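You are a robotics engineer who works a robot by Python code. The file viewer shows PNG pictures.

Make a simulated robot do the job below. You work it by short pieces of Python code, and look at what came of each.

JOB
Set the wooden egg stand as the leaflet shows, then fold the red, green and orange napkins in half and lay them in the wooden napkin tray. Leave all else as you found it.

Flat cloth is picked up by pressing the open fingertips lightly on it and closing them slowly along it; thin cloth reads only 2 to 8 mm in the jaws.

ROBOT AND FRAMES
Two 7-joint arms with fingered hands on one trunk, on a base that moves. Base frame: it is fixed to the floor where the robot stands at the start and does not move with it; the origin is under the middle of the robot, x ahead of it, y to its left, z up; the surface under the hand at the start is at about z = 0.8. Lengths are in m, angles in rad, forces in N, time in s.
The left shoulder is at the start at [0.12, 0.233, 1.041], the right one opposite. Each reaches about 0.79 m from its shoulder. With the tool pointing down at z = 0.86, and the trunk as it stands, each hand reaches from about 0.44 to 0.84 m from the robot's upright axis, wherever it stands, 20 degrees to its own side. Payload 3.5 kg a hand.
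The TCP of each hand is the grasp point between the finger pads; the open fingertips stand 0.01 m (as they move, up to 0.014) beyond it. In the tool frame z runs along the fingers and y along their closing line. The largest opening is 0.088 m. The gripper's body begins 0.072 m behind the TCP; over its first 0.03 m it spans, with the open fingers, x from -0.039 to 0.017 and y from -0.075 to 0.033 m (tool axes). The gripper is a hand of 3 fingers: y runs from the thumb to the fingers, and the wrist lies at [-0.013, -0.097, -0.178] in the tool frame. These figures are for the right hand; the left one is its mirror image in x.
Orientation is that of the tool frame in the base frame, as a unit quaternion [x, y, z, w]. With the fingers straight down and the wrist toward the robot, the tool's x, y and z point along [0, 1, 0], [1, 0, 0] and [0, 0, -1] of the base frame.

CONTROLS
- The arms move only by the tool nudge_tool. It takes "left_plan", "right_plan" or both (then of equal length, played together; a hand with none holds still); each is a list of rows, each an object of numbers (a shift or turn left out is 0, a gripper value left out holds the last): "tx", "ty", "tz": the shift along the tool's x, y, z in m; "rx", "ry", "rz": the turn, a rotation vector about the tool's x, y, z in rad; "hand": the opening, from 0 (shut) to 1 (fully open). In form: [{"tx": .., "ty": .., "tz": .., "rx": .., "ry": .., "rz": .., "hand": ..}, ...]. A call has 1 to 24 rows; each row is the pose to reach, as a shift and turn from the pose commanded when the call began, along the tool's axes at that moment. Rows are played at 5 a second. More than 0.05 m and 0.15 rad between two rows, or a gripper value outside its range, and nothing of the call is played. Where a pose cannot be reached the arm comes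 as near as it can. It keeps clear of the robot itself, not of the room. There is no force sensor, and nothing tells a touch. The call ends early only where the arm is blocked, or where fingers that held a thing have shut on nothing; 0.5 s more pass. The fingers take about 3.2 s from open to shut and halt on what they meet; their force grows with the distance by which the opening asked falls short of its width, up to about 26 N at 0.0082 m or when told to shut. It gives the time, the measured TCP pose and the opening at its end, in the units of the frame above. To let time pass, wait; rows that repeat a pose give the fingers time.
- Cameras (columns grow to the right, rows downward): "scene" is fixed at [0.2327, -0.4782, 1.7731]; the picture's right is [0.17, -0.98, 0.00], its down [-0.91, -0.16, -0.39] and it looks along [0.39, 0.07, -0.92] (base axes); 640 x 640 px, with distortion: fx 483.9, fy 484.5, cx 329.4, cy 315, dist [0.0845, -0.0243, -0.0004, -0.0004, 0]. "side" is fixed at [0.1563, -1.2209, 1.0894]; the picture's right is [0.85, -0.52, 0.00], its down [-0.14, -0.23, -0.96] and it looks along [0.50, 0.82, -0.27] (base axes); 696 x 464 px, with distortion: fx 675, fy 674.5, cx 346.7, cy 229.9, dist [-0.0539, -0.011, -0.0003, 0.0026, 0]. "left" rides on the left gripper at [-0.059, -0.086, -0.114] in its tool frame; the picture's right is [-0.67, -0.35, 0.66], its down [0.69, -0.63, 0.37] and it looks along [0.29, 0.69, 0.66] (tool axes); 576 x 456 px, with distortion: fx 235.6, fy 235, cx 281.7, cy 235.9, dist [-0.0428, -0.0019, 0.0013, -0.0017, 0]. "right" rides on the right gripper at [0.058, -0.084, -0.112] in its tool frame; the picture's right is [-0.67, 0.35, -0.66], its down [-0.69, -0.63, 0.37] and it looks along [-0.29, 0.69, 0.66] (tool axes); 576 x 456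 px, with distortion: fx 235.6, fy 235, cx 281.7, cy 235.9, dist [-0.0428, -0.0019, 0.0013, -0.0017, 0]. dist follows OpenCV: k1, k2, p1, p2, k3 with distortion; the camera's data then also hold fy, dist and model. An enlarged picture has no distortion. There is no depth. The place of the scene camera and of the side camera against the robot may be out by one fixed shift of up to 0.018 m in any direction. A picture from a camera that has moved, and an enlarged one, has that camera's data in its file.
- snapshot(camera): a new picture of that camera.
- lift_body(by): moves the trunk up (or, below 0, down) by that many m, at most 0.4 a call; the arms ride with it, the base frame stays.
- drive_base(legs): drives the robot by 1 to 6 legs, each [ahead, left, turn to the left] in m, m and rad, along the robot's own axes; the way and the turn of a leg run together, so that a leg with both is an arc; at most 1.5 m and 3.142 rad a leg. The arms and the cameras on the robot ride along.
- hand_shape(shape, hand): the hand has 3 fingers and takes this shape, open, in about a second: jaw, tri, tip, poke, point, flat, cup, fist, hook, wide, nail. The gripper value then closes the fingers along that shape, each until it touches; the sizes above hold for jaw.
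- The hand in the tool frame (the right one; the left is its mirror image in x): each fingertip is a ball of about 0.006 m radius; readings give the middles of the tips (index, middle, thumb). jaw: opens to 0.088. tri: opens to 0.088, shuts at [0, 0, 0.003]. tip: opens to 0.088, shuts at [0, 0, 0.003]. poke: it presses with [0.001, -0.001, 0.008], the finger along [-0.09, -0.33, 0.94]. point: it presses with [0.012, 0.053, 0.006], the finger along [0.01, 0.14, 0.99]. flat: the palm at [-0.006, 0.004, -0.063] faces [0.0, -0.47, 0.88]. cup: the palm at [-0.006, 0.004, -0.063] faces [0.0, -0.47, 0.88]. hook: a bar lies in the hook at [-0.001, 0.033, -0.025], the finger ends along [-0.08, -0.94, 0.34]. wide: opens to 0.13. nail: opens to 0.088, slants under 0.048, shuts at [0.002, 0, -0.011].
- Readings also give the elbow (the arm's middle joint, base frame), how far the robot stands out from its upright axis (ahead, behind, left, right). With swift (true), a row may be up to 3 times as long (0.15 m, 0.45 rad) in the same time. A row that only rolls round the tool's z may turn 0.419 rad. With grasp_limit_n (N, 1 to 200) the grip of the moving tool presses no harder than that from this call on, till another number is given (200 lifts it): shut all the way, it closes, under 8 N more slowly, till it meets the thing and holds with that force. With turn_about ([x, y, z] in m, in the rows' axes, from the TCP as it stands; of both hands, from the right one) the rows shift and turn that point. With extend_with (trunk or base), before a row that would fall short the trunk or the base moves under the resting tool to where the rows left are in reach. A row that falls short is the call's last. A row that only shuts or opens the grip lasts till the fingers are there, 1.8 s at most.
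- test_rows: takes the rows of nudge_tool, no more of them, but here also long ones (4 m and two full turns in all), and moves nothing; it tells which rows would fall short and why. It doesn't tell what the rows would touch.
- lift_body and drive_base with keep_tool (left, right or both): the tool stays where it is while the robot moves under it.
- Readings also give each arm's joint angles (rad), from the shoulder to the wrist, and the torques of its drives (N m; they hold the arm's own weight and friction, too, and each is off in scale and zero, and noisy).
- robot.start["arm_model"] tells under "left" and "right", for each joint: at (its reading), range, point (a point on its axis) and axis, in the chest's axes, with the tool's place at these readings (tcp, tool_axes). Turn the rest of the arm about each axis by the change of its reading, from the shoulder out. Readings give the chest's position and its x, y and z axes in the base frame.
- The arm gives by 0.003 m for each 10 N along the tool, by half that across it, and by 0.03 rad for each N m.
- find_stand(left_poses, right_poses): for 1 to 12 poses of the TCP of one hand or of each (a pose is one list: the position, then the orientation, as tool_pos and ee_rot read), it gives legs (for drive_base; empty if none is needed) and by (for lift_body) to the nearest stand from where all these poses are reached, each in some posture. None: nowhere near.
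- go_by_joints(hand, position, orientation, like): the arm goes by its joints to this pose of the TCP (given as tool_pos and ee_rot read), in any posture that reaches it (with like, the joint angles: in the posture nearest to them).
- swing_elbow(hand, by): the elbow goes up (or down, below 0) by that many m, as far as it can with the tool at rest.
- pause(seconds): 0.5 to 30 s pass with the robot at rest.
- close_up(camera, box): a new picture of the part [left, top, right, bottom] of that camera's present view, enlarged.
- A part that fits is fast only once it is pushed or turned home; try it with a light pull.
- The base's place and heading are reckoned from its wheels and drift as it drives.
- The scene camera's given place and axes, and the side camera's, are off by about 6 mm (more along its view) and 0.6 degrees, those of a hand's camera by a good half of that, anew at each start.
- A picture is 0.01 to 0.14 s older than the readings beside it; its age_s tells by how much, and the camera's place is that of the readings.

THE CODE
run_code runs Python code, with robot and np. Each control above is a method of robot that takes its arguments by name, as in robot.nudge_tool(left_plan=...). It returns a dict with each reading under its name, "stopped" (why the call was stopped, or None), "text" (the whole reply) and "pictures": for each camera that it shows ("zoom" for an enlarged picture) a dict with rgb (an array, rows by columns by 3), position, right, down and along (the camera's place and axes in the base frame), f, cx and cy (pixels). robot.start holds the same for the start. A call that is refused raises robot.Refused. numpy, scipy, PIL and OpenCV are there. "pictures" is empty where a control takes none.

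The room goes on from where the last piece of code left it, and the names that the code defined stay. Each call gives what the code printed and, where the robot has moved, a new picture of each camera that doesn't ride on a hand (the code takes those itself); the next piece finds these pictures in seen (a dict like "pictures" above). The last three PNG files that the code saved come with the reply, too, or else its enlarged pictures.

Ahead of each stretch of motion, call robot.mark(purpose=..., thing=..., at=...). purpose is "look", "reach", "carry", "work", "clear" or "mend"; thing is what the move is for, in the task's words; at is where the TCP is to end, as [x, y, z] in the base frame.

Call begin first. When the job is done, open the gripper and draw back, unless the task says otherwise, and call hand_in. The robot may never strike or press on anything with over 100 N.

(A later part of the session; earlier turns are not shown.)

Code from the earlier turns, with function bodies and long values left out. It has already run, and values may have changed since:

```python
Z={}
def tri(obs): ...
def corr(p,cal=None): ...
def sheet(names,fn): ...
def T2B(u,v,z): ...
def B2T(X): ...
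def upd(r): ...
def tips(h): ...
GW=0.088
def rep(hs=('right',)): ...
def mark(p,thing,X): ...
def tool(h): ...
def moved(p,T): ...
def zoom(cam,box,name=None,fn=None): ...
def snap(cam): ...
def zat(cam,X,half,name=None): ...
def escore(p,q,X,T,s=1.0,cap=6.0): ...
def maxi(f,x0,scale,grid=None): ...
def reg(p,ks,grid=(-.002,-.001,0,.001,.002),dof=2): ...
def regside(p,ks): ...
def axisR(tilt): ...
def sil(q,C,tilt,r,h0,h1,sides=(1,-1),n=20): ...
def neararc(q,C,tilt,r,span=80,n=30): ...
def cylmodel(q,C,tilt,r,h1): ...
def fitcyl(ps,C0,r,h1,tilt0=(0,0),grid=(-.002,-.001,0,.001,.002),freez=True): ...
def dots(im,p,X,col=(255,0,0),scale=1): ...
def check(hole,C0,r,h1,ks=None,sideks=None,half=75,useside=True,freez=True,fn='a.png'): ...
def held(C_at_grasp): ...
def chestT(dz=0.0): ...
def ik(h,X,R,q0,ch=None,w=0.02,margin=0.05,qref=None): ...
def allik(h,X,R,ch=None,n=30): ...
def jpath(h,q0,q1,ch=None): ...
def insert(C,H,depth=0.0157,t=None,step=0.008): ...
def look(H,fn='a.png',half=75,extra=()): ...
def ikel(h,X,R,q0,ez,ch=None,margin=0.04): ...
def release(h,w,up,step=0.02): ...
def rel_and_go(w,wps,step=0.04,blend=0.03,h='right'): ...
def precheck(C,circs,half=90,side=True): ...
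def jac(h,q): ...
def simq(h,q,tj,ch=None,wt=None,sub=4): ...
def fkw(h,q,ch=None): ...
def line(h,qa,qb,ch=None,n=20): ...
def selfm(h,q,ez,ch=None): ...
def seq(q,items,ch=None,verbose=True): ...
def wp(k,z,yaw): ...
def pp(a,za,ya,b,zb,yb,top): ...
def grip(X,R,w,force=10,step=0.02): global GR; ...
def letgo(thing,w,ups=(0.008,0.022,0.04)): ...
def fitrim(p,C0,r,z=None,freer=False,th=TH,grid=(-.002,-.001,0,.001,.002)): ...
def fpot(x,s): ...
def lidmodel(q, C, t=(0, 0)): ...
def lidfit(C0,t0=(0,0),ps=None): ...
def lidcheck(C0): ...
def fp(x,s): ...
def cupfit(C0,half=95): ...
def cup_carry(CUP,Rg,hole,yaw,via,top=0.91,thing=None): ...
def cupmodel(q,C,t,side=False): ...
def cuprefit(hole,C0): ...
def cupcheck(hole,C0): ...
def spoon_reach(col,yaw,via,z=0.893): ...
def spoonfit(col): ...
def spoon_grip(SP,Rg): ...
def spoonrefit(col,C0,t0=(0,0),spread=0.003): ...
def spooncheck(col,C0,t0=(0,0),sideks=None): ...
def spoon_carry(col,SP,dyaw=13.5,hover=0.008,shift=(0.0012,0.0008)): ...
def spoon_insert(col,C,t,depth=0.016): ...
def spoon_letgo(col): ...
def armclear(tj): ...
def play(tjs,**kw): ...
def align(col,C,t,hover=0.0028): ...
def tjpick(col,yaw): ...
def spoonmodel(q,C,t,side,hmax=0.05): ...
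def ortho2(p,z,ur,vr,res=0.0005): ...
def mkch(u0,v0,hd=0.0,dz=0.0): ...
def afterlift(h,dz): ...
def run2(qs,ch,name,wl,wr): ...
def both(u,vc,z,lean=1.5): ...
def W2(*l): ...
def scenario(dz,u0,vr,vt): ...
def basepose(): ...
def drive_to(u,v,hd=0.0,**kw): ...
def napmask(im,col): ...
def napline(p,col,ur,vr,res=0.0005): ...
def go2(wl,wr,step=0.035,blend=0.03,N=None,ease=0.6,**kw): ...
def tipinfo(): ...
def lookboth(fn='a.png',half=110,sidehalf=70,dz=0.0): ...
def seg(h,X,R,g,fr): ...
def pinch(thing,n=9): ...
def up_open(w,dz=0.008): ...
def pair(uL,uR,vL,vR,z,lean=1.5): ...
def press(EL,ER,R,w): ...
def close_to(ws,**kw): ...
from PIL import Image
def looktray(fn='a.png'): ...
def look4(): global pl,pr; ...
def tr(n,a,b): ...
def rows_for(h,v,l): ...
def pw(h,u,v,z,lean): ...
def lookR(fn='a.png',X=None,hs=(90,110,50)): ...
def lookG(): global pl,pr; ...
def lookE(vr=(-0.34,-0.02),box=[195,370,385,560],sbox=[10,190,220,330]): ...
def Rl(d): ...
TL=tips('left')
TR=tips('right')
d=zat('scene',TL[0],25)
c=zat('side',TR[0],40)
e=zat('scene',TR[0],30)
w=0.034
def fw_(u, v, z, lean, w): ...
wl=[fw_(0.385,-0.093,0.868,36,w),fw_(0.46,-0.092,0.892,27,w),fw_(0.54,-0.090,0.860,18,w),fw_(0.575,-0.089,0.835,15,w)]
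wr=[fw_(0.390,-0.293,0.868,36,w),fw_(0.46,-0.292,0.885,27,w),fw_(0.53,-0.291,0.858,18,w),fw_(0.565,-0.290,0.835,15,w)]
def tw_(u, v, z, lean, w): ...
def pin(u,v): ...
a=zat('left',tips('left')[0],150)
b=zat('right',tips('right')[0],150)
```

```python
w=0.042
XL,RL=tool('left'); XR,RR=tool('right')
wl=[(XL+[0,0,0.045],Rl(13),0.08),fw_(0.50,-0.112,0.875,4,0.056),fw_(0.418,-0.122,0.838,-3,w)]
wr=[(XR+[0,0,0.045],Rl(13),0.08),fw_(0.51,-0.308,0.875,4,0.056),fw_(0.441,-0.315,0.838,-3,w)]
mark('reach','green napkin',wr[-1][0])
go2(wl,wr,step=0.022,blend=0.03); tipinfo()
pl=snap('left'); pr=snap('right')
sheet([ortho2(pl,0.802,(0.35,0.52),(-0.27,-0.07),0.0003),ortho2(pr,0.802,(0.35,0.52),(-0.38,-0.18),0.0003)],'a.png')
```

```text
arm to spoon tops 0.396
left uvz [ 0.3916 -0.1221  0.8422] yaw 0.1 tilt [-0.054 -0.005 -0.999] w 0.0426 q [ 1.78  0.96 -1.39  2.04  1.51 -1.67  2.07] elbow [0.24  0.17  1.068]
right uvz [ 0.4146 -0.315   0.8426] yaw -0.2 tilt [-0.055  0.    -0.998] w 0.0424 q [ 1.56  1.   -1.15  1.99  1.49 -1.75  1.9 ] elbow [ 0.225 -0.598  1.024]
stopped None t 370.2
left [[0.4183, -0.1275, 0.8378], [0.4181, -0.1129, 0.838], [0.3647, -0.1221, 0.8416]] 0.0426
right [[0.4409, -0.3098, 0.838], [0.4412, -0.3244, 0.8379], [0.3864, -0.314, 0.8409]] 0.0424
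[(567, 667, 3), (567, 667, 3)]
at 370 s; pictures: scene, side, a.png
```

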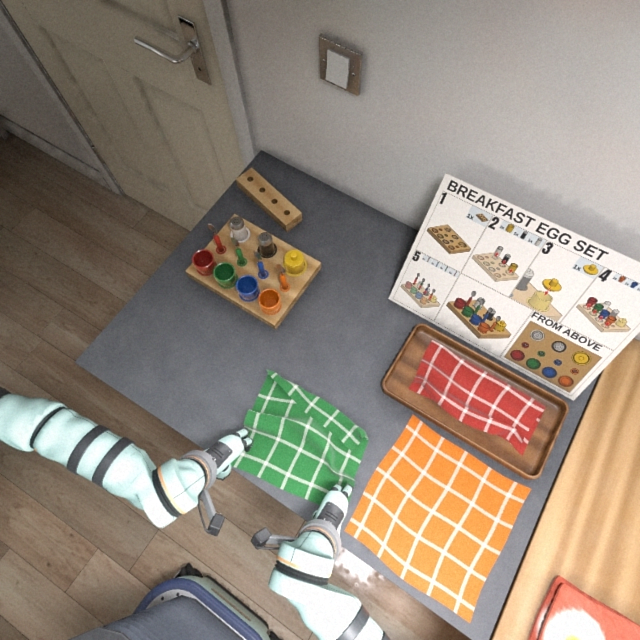

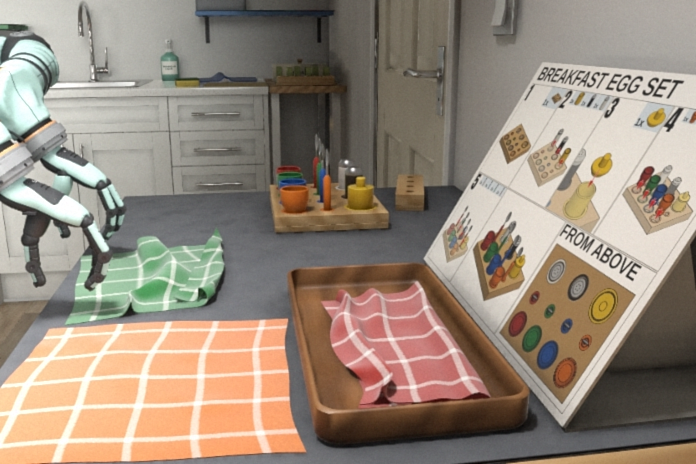

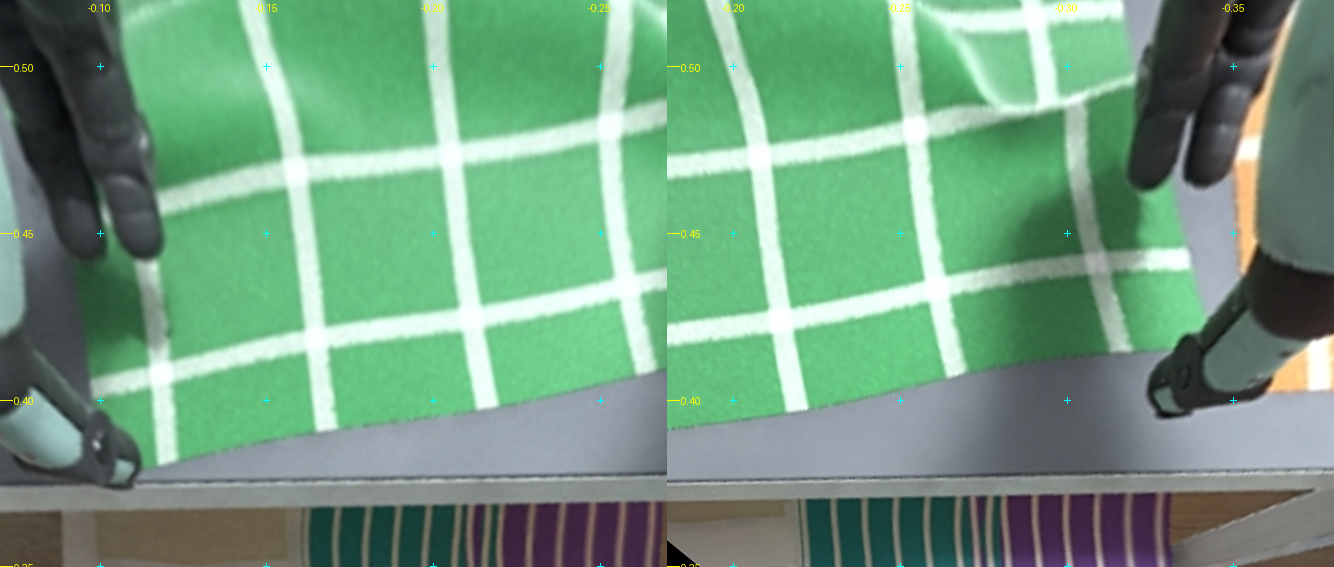

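```python
w=0.042
def F_(u,v,z,lean,w): X,R,_=fw_(u,v,z,lean,w); return (X,R,w/GW)
def dragrows(u0,v0,u1,v1,zs=(0.832,0.822,0.813,0.8085,0.8066),n=8,zp=0.8066,lean=-3):
    l=[F_(u0,v0,z,lean,w) for z in zs]
    for t in np.arange(1,n+1)/n:
        f=0.4*t+0.6*(3*t*t-2*t**3); l.append(F_(u0+(u1-u0)*f,v0+(v1-v0)*f,zp,lean,w))
    return l
mark('work','green napkin',T2B(0.368,-0.309,0.812))
play({'left':dragrows(0.417,-0.118,0.393,-0.115),'right':dragrows(0.451,-0.309,0.3955,-0.309)}); tipinfo()
pl=snap('left'); pr=snap('right')
sheet([ortho2(pl,0.802,(0.33,0.50),(-0.27,-0.07),0.0003),ortho2(pr,0.802,(0.33,0.50),(-0.38,-0.18),0.0003)],'a.png')
sheet([zoom('side',[0,230,180,350])['rgb']],'b.png')
```

```text
arm to spoon tops 0.478
left uvz [ 0.3657 -0.1156  0.8117] yaw 0.2 tilt [-0.046 -0.001 -0.999] w 0.042 q [ 1.72  0.97 -1.43  2.14  1.42 -1.69  2.18] elbow [0.238 0.178 1.051]
right uvz [ 0.3682 -0.3093  0.8117] yaw 0.4 tilt [-0.049 -0.002 -0.999] w 0.042 q [ 1.5   1.   -1.2   2.16  1.42 -1.8   2.06] elbow [ 0.22  -0.603  1.008]
stopped None t 373.2
left [[0.3942, -0.1208, 0.8071], [0.392, -0.1067, 0.8072], [0.3389, -0.1157, 0.8109]] 0.042
right [[0.3946, -0.3043, 0.8073], [0.3948, -0.3184, 0.8072], [0.3399, -0.3086, 0.8099]] 0.042
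[(567, 667, 3), (567, 667, 3)]
[(460, 696, 3)]
at 373 s; pictures: scene, side, a.png, b.png
```

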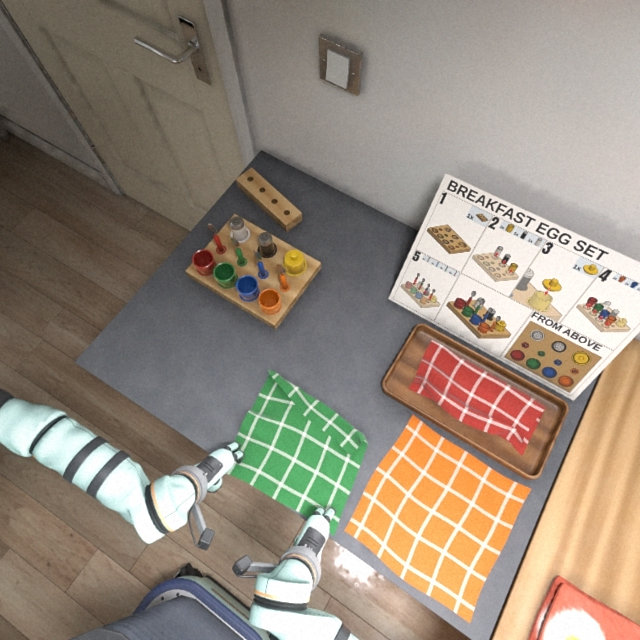

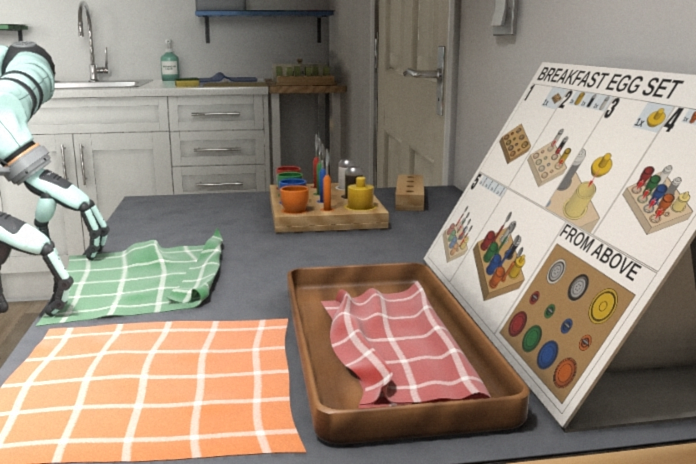

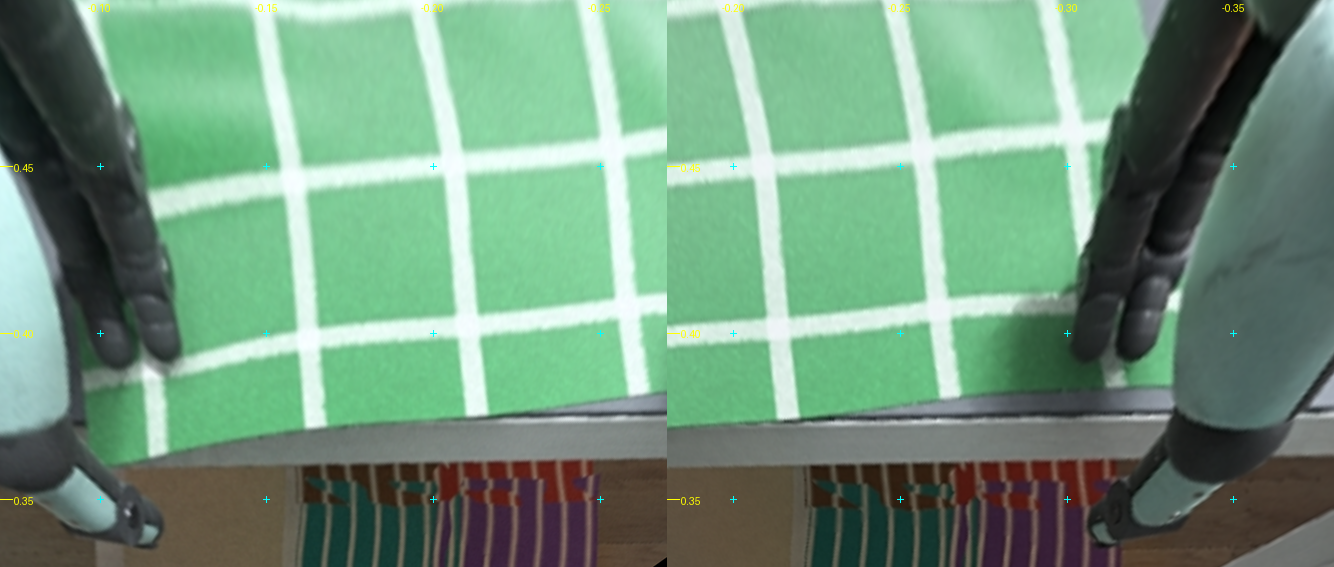

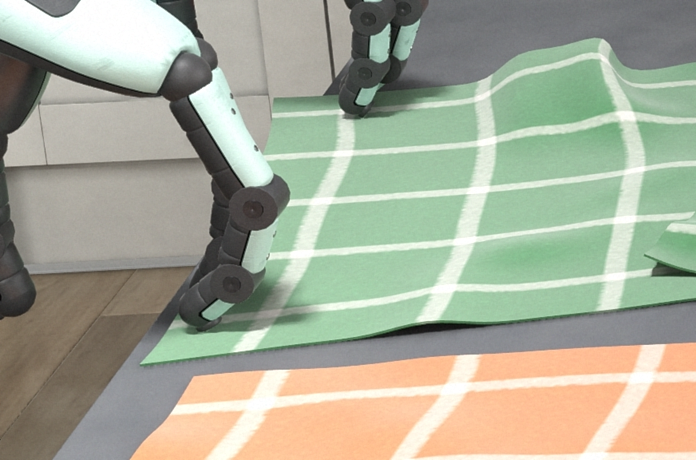

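```python
w=0.042
lr=[F_(0.397,-0.309,0.813,-3,w),F_(0.408,-0.309,0.816,-3,w),F_(0.419,-0.309,0.813,-3,w),F_(0.4215,-0.309,0.808,-3,w),F_(0.4215,-0.309,0.8048,-3,w)]
ll=[F_(0.393,-0.115,z,-3,w) for z in (0.8072,0.8072,0.807,0.8065,0.806)]
for t in np.arange(1,7)/6:
    f=0.4*t+0.6*(3*t*t-2*t**3); lr.append(F_(0.4215-0.0275*f,-0.309,0.8048,-3,w)); ll.append(F_(0.393-0.004*f,-0.115,0.806,-3,w))
play({'left':ll,'right':lr}); tipinfo()
pl=snap('left'); pr=snap('right')
sheet([ortho2(pl,0.801,(0.33,0.50),(-0.27,-0.07),0.0003),ortho2(pr,0.801,(0.33,0.50),(-0.38,-0.18),0.0003)],'a.png')
sheet([zoom('side',[0,250,150,350])['rgb']],'b.png')
```

```text
arm to spoon tops 0.501
left uvz [ 0.3637 -0.1143  0.8127] yaw -0.4 tilt [-0.048  0.003 -0.999] w 0.0428 q [ 1.72  0.97 -1.43  2.15  1.42 -1.68  2.16] elbow [0.238 0.179 1.052]
right uvz [ 0.3685 -0.3087  0.8117] yaw -0.1 tilt [-0.043  0.007 -0.999] w 0.041 q [ 1.5   1.   -1.2   2.16  1.41 -1.8   2.07] elbow [ 0.22  -0.603  1.007]
stopped None t 375.9
left [[0.3901, -0.119, 0.8082], [0.393, -0.1056, 0.8071], [0.3368, -0.1141, 0.812]] 0.0428
right [[0.3983, -0.3039, 0.8065], [0.3877, -0.317, 0.808], [0.3403, -0.3078, 0.8097]] 0.041
[(567, 667, 3), (567, 667, 3)]
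[(460, 696, 3)]
at 376 s; pictures: scene, side, a.png, b.png
```

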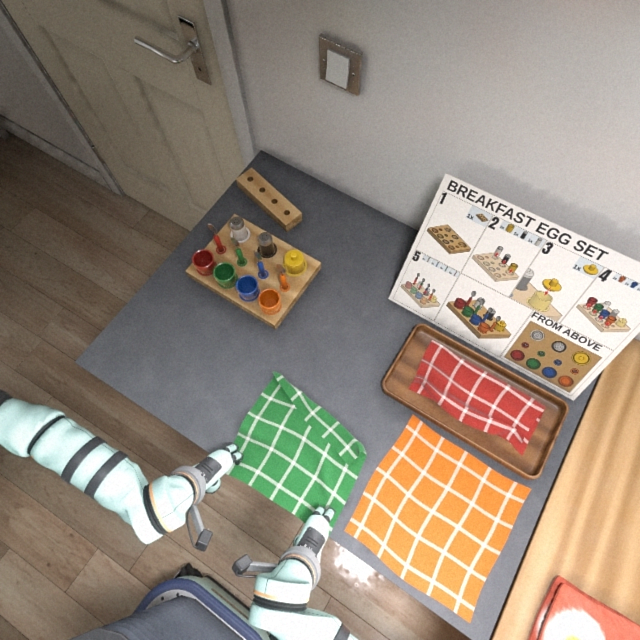

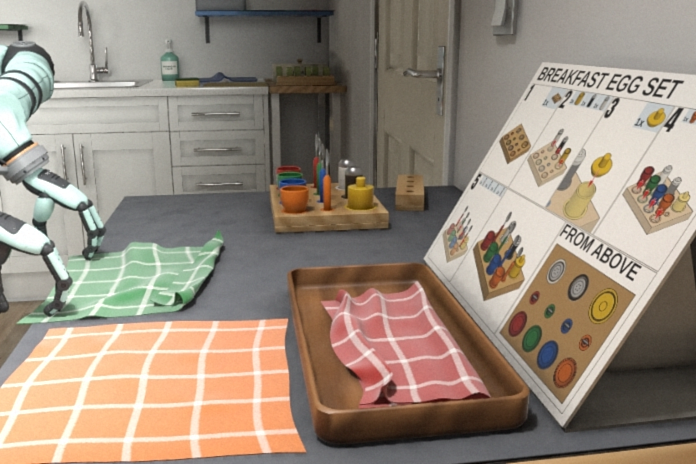

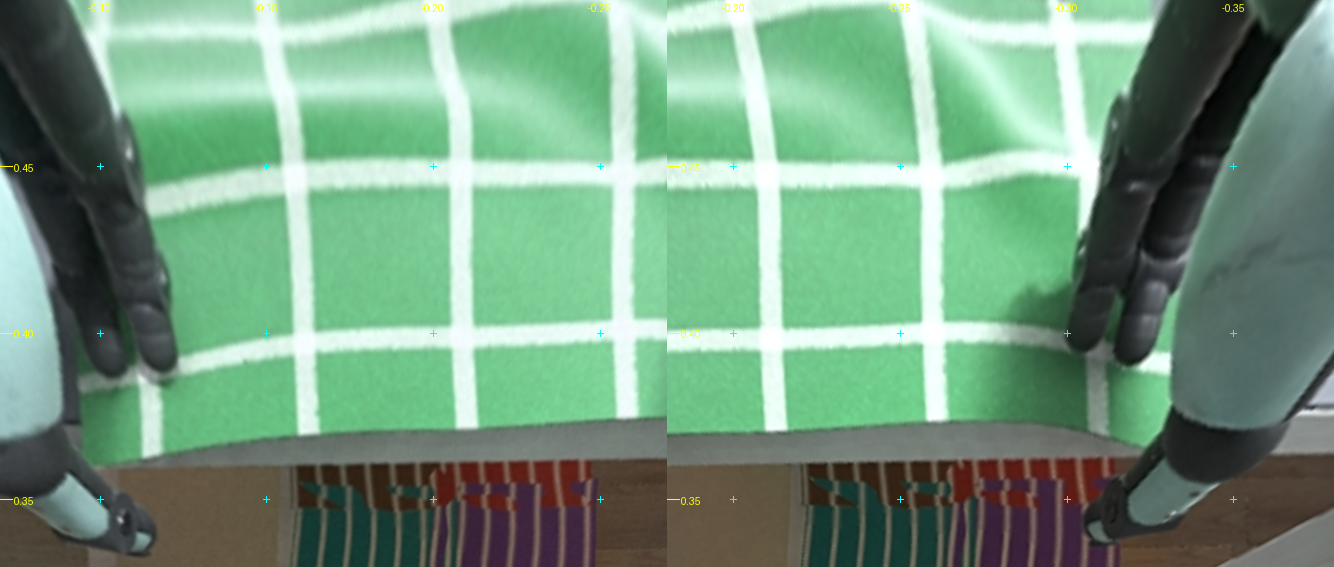

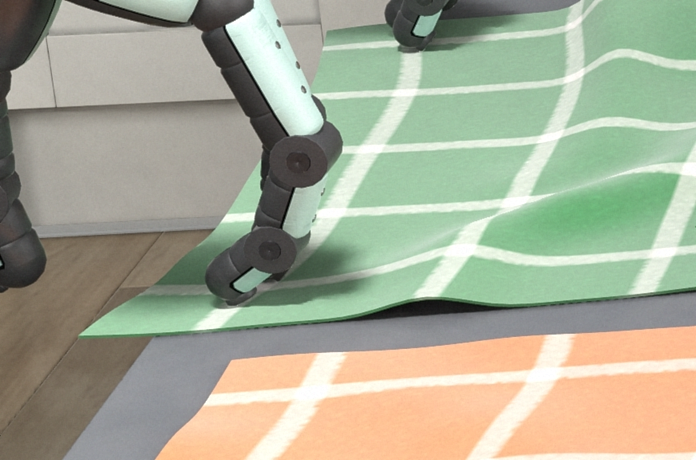

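```python
def rel(h,du,dv,dz,g=None):
    X,R=tool(h); d=R.T@T2B(du,dv,dz); o=dict(tx=float(d[0]),ty=float(d[1]),tz=float(d[2]))
    if g is not None: o['hand']=g
    return o
r=upd(robot.nudge_tool(left_plan=[rel('left',-0.007*f,0,0) for f in (0.25,0.55,0.85,1)],right_plan=[rel('right',-0.011*f,0,0) for f in (0.25,0.55,0.85,1)]))
rep(('left','right')); tipinfo()
pl=snap('left'); pr=snap('right')
sheet([ortho2(pl,0.801,(0.33,0.50),(-0.27,-0.07),0.0003),ortho2(pr,0.801,(0.33,0.50),(-0.38,-0.18),0.0003)],'a.png')
sheet([zoom('side',[0,250,150,350])['rgb']],'b.png')
```

```text
left uvz [ 0.357  -0.1141  0.8121] yaw -0.3 tilt [-0.05  -0.    -0.999] w 0.0433 q [ 1.73  0.98 -1.45  2.17  1.42 -1.68  2.19] elbow [0.237 0.178 1.056]
right uvz [ 0.359  -0.3079  0.8127] yaw 0.0 tilt [-0.039  0.002 -0.999] w 0.0452 q [ 1.5   1.   -1.21  2.2   1.41 -1.83  2.12] elbow [ 0.219 -0.605  1.009]
stopped None t 377.7
left [[0.3852, -0.1186, 0.8059], [0.3832, -0.1051, 0.8079], [0.3302, -0.1139, 0.8115]] 0.0433
right [[0.3852, -0.303, 0.8077], [0.3914, -0.3172, 0.8078], [0.3308, -0.307, 0.8106]] 0.0452
[(567, 667, 3), (567, 667, 3)]
[(460, 696, 3)]
at 378 s; pictures: scene, side, a.png, b.png
```

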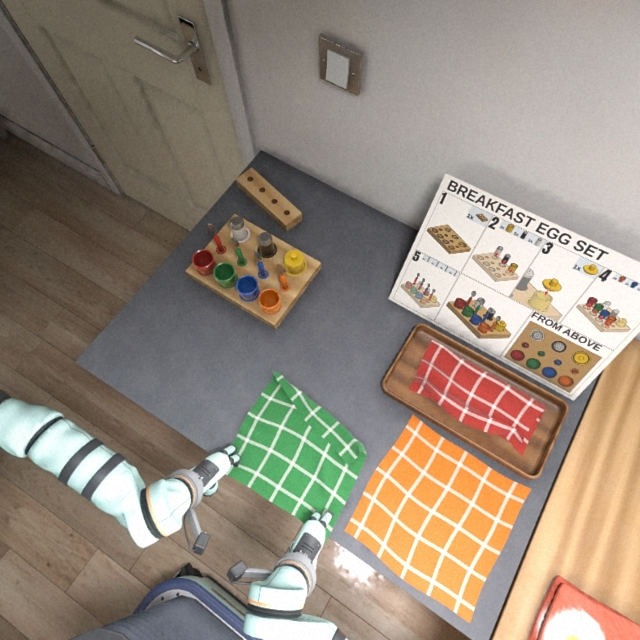

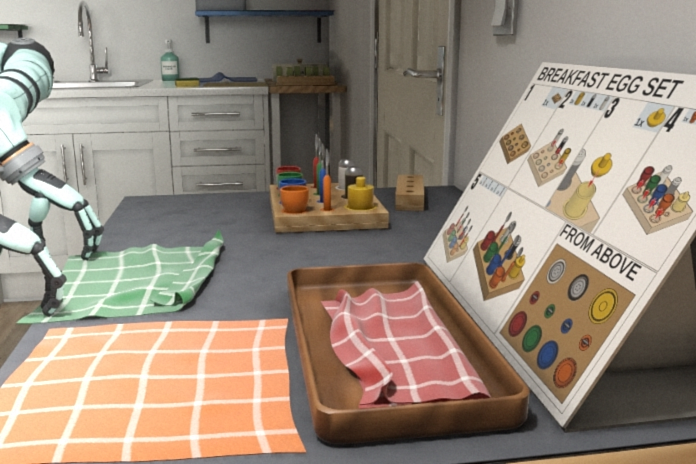

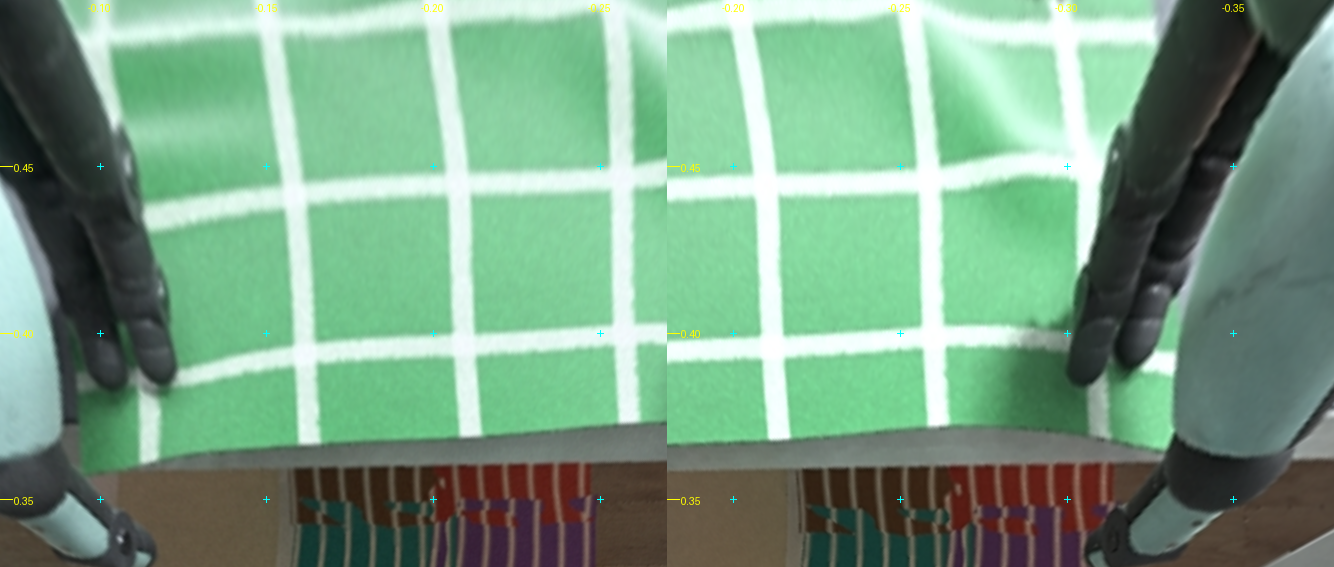

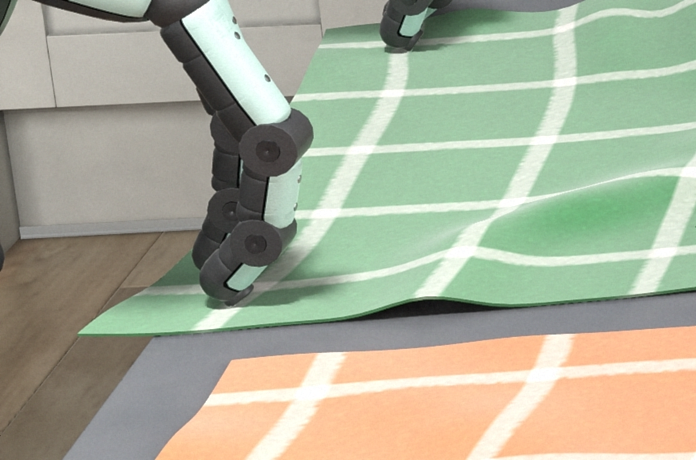

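```python
w=0.042
def T_(u,v,z,lean,w): return tw_(u,v,z,lean,w)
def scoop_in(v,u0,ue):
    l=[F_(u0,v,0.812,-3,w),F_(u0,v,0.816,0,w)]
    for th in (5,11,17,23,29,35,39): l.append(F_(u0+0.002,v,0.817,th,w))
    l+=[T_(ue-0.022,v,0.7815,40,w),T_(ue-0.013,v,0.783,40,w),T_(ue-0.0088,v,0.7855,40,w)]
    return l
mark('reach','green napkin',T2B(0.386,-0.313,0.804))
play({'left':scoop_in(-0.117,0.386,0.3755),'right':scoop_in(-0.313,0.388,0.3765)},minel=0.885); tipinfo()
a=zat('left',tips('left')[2],110); b=zat('right',tips('right')[2],110); c=zoom('side',[0,250,150,370]); sheet([a['rgb'],b['rgb'],c['rgb']],'a.png')
```

```text
arm to spoon tops 0.531
left uvz [ 0.3839 -0.1172  0.8024] yaw 0.0 tilt [ 0.633  0.003 -0.774] w 0.0412 q [ 1.41  0.84 -1.56  2.26  0.54 -2.15  2.58] elbow [0.229 0.171 0.955]
right uvz [ 0.3845 -0.314   0.8003] yaw 0.0 tilt [ 0.626  0.001 -0.78 ] w 0.0416 q [ 1.3   0.94 -1.46  2.3   0.41 -2.01  2.44] elbow [ 0.201 -0.607  0.944]
stopped None t 380.6
left [[0.407, -0.1224, 0.8159], [0.4071, -0.1082, 0.8173], [0.3644, -0.1172, 0.7839]] 0.0412
right [[0.4076, -0.3091, 0.8137], [0.407, -0.3228, 0.8148], [0.3646, -0.3131, 0.7802]] 0.0416
[(454, 576, 3), (454, 576, 3), (460, 696, 3)]
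at 381 s; pictures: scene, side, a.png
```

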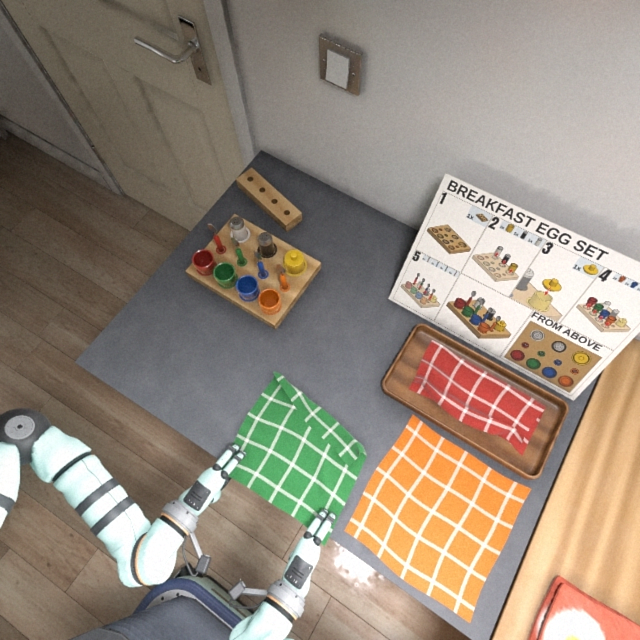

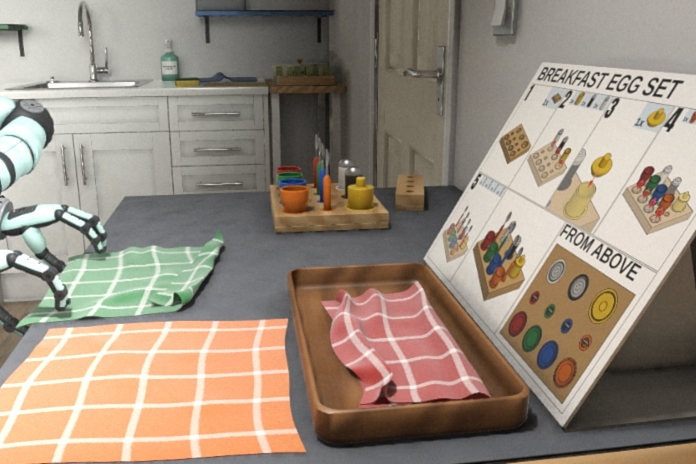

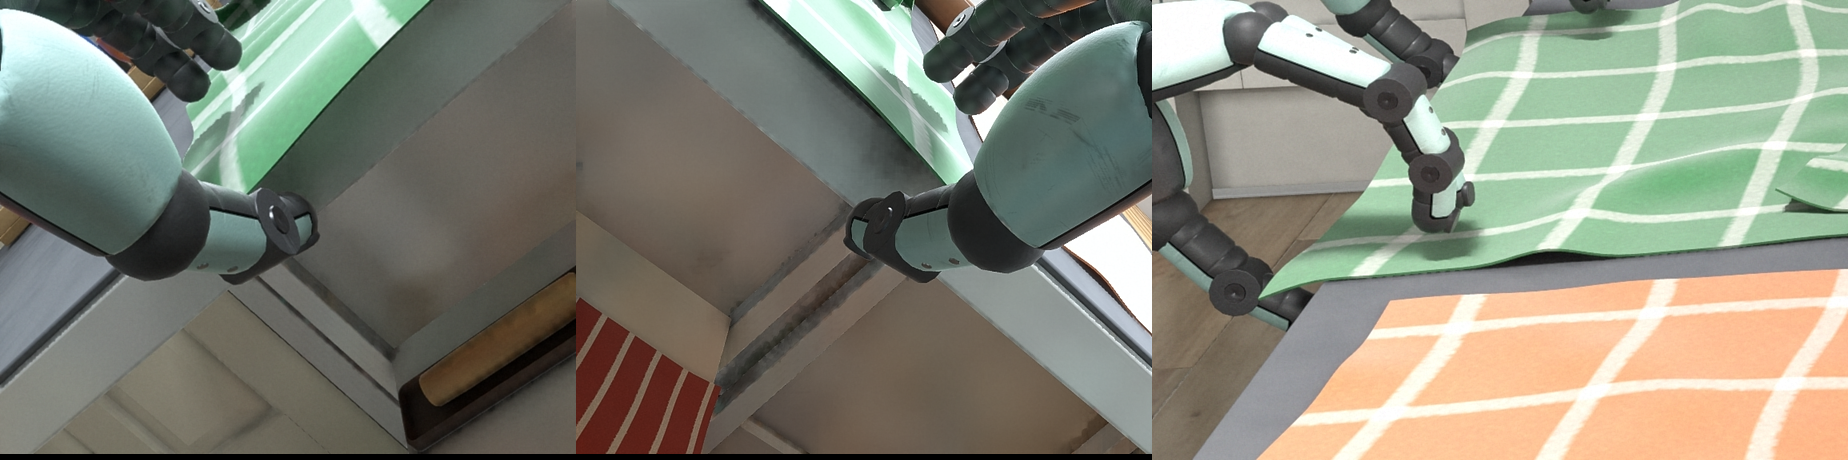

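```python
def scoop_close(v,ue,deep):
    us=[-0.009,-0.0085,-0.0075,-0.005,-0.005+0.35*deep,-0.005+0.7*deep,-0.005+0.9*deep,-0.005+deep,-0.005+deep]
    zs=[0.789,0.796,0.8025,0.8075,0.8092,0.8095,0.8095,0.8095,0.8095]
    return [T_(ue+u,v,z,40,max(0.001,0.042-0.0055*(k+1)))[:2]+(0.0,) for k,(u,z) in enumerate(zip(us,zs))]
mark('reach','green napkin',T2B(0.383,-0.313,0.816))
play({'left':scoop_close(-0.117,0.3755,0.004),'right':scoop_close(-0.313,0.3765,0.008)},minel=0.885,grasp_limit_n=10); tipinfo()
a=zat('left',tips('left')[2],90); b=zat('right',tips('right')[2],90); c=zoom('side',[0,250,120,350]); sheet([a['rgb'],b['rgb'],c['rgb']],'a.png')
```

```text
arm to spoon tops 0.594
left uvz [ 0.3778 -0.1171  0.8162] yaw 0.3 tilt [ 0.649 -0.002 -0.76 ] w 0.0 q [ 1.4   0.84 -1.52  2.3   0.55 -2.2   2.57] elbow [0.227 0.173 0.952]
right uvz [ 0.3821 -0.3126  0.816 ] yaw -0.0 tilt [ 0.646  0.    -0.764] w 0.0 q [ 1.3   0.94 -1.44  2.33  0.43 -2.06  2.43] elbow [ 0.203 -0.607  0.946]
stopped None t 382.8
left [[0.3822, -0.122, 0.8156], [0.3824, -0.1073, 0.8132], [0.3729, -0.1171, 0.8081]] 0.0
right [[0.386, -0.3078, 0.8154], [0.3865, -0.3215, 0.8142], [0.3792, -0.3124, 0.8082]] 0.0
[(454, 576, 3), (454, 576, 3), (460, 696, 3)]
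at 383 s; pictures: scene, side, a.png
```

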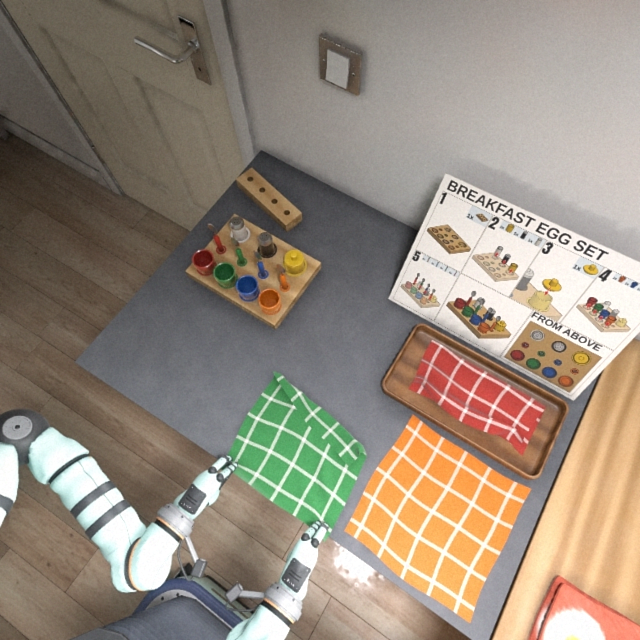

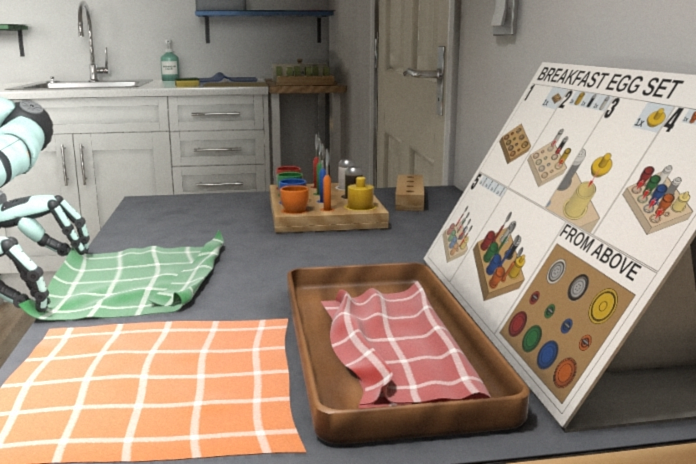

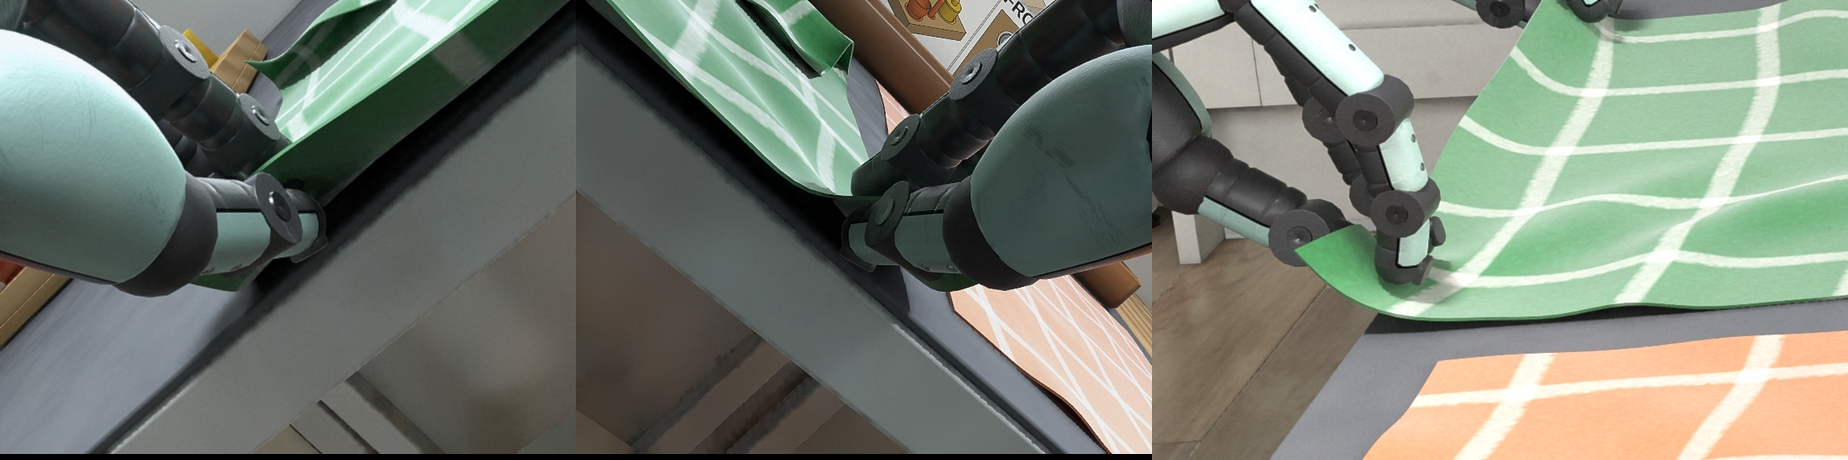

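```python
def P_(u,v,z,lean):   # pose with the pinch point at (u,v,z)
    R=Rl(lean); return (T2B(u,v,z)-R@np.array([0,0,0.0035]),R)
def PP(u,vc,z,lean,hf=0.098): return P_(u,vc+hf,z,lean),P_(u,vc-hf,z,lean)
wl,wr=W2(PP(0.395,-0.215,0.865,36),PP(0.44,-0.215,0.98,22),PP(0.468,-0.225,1.10,8))
mark('carry','green napkin',wr[-1][0])
go2(wl,wr,step=0.026,minel=0.885); tipinfo()
pl=snap('left'); pr=snap('right')
sheet([np.array(Image.fromarray(pl['rgb']).resize((864,684))),np.array(Image.fromarray(pr['rgb']).resize((864,684)))],'b.png')
b=zoom('side',[0,10,330,280]); Z['b1']=b; sheet([b['rgb']],'a.png')
```

```text
arm to spoon tops 0.549
left uvz [ 0.4686 -0.1282  1.1019] yaw -0.3 tilt [ 0.139  0.001 -0.99 ] w 0.0 q [ 2.1   0.89 -1.07  1.57  1.84 -1.97  1.74] elbow [0.235 0.129 1.159]
right uvz [ 0.4669 -0.3236  1.1032] yaw -0.3 tilt [ 0.141 -0.    -0.99 ] w 0.0 q [ 2.03  1.01 -1.    1.65  1.85 -1.97  1.68] elbow [ 0.221 -0.568  1.148]
stopped None t 386.6
left [[0.4714, -0.131, 1.0988], [0.4698, -0.119, 1.0979], [0.4601, -0.1281, 1.0978]] 0.0
right [[0.4681, -0.3185, 1.1001], [0.4688, -0.3333, 1.0997], [0.4603, -0.3234, 1.0981]] 0.0
[(684, 864, 3), (684, 864, 3)]
[(460, 696, 3)]
at 389 s; pictures: scene, side, b.png, a.png
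```

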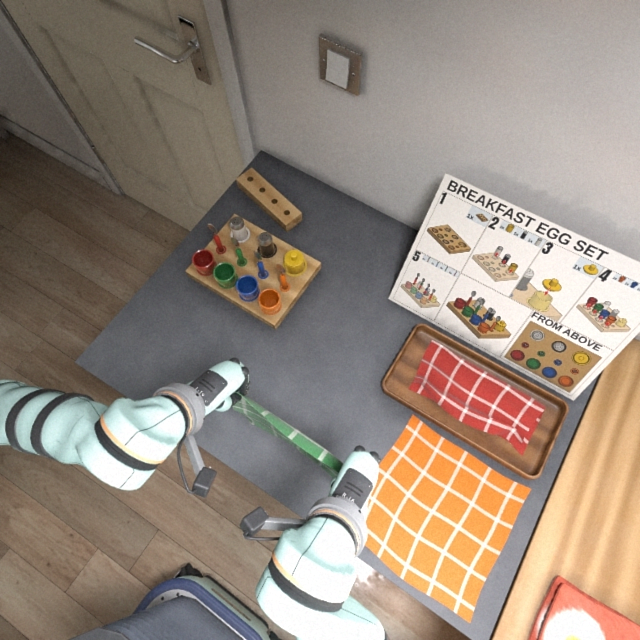

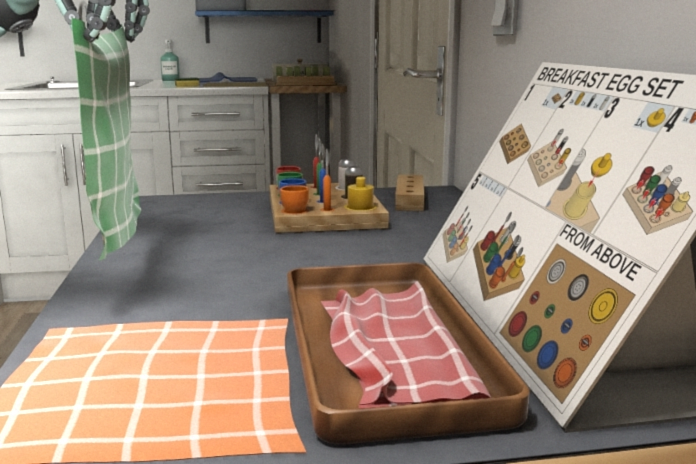

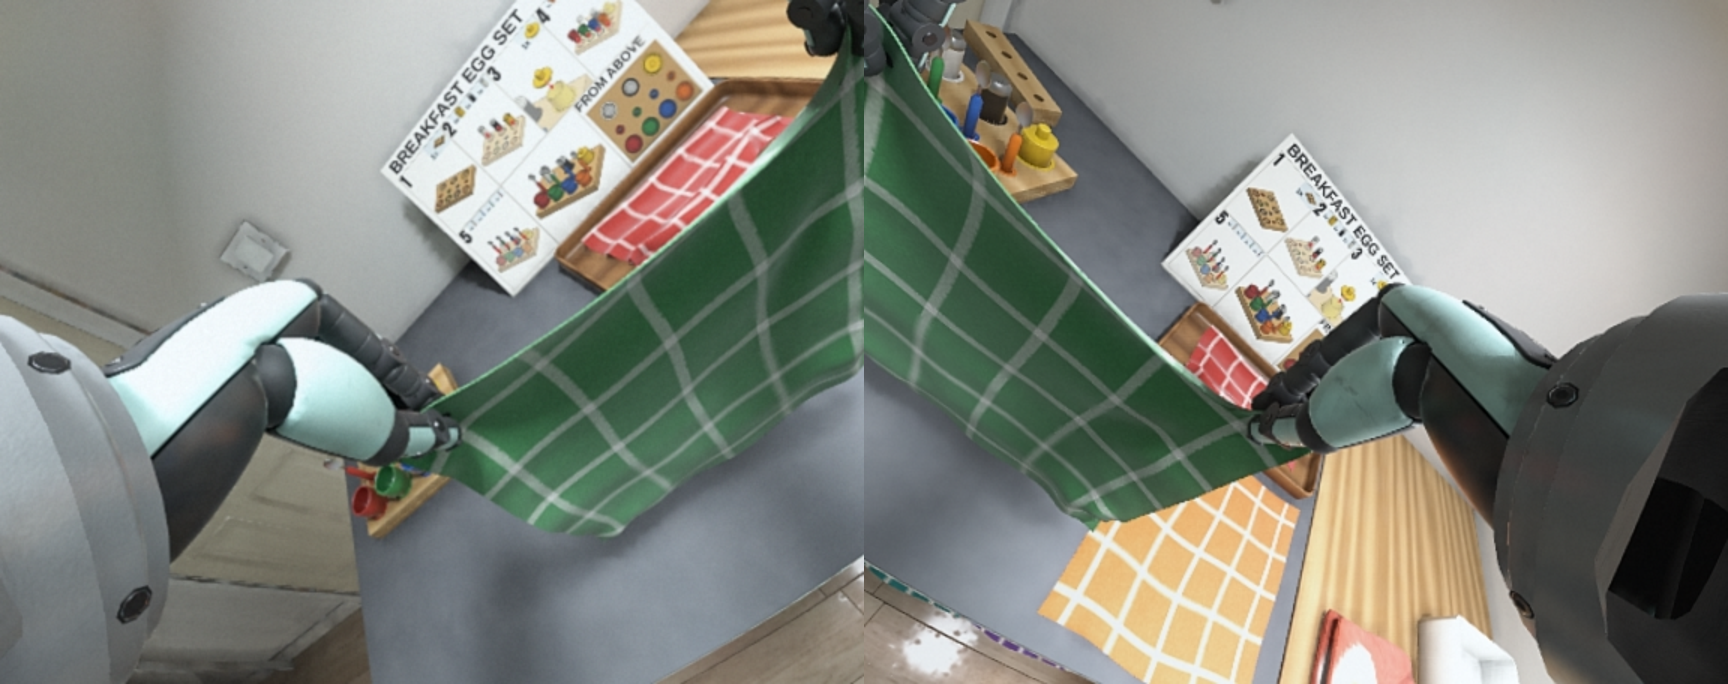

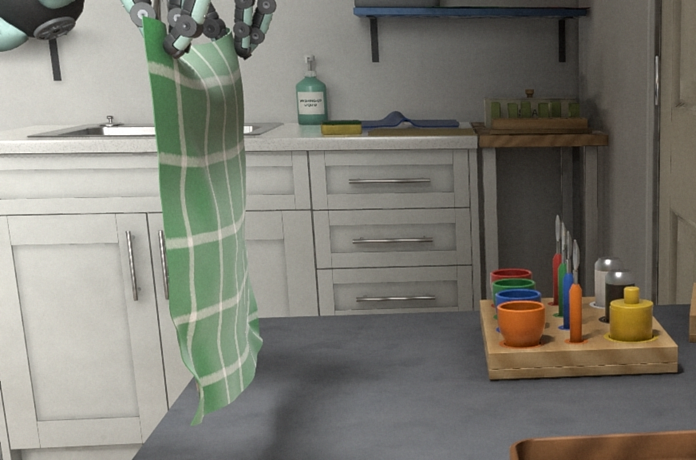

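```python
tr('b2',(668,489),(918,385)); tr('b3',(730,456),(972,437)); tr('b4',(787,410),(1027,473))
X,e=tri([(corr(Z['b1']),(194,425)),(corr(pr),((1092-864)/1.5,531/1.5))]); print('BR',B2T(X).round(4),e)
X,e=tri([(corr(Z['b1']),(262,342)),(corr(pl),(615/1.5,537/1.5))]); print('BL',B2T(X).round(4),e)
tr('t2',(523,353),(978,158)); tr('t3',(634,280),(1083,283)); tr('t4',(731,198),(1155,358))
```

```text
b2 [ 0.4717 -0.1657  0.8614] [[-0.9, -1.3], [-1.6, 0.9]]
b3 [ 0.4702 -0.2179  0.8443] [[-1.1, -1.2], [-1.4, 1.0]]
b4 [ 0.469  -0.2689  0.8547] [[-1.0, -1.0], [-1.0, 0.8]]
BR [ 0.4578 -0.3385  0.8695] [array([-0.4,  0.1]), array([ 0.1, -0.2])]
BL [ 0.4645 -0.1079  0.8648] [array([-2.6,  1. ]), array([-1.6, -1.4])]
t2 [ 0.4705 -0.1724  1.0901] [[0.3, 0.4], [0.4, -0.3]]
t3 [ 0.478  -0.2256  1.0688] [[0.1, 0.1], [0.1, -0.1]]
t4 [ 0.4749 -0.272   1.0679] [[1.1, 0.9], [0.8, -0.8]]
at 389 s; pictures: none, as the robot has not moved
```

```python
VC=-0.443; HF=0.0995
mark('carry','green napkin',T2B(0.67,VC-HF,1.09))
drive_to(0.045,-0.36)
wl,wr=W2(PP(0.668,VC,1.09,8,HF))
go2(wl,wr,step=0.022)
look4()
```

```text
base [ 0.0476 -0.3599  0.    ] heading 0.4
left uvz [ 0.6661 -0.2817  1.1009] yaw 0.2 tilt [ 0.131 -0.    -0.991] w 0.0 q [ 2.1   0.89 -1.07  1.57  1.84 -1.97  1.74] elbow [ 0.43  -0.026  1.159]
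right uvz [ 0.6661 -0.4769  1.1018] yaw 0.1 tilt [ 0.139  0.001 -0.99 ] w 0.0 q [ 2.03  1.01 -1.    1.65  1.85 -1.97  1.68] elbow [ 0.42  -0.722  1.148]
stopped None t 391.9
arm to spoon tops 0.590
left uvz [ 0.666  -0.3418  1.0945] yaw 0.2 tilt [ 0.144  0.001 -0.99 ] w 0.0 q [ 2.15  0.73 -1.11  1.47  1.8  -1.96  1.81] elbow [ 0.441 -0.077  1.163]
right uvz [ 0.6658 -0.5415  1.0946] yaw 0.1 tilt [ 0.143  0.004 -0.99 ] w 0.0 q [ 1.92  1.18 -0.94  1.71  1.84 -1.89  1.54] elbow [ 0.395 -0.768  1.133]
stopped None t 394.6
[(460, 696, 3), (640, 640, 3)]
[(684, 864, 3), (684, 864, 3)]
at 397 s; pictures: scene, side, a.png, b.png
```

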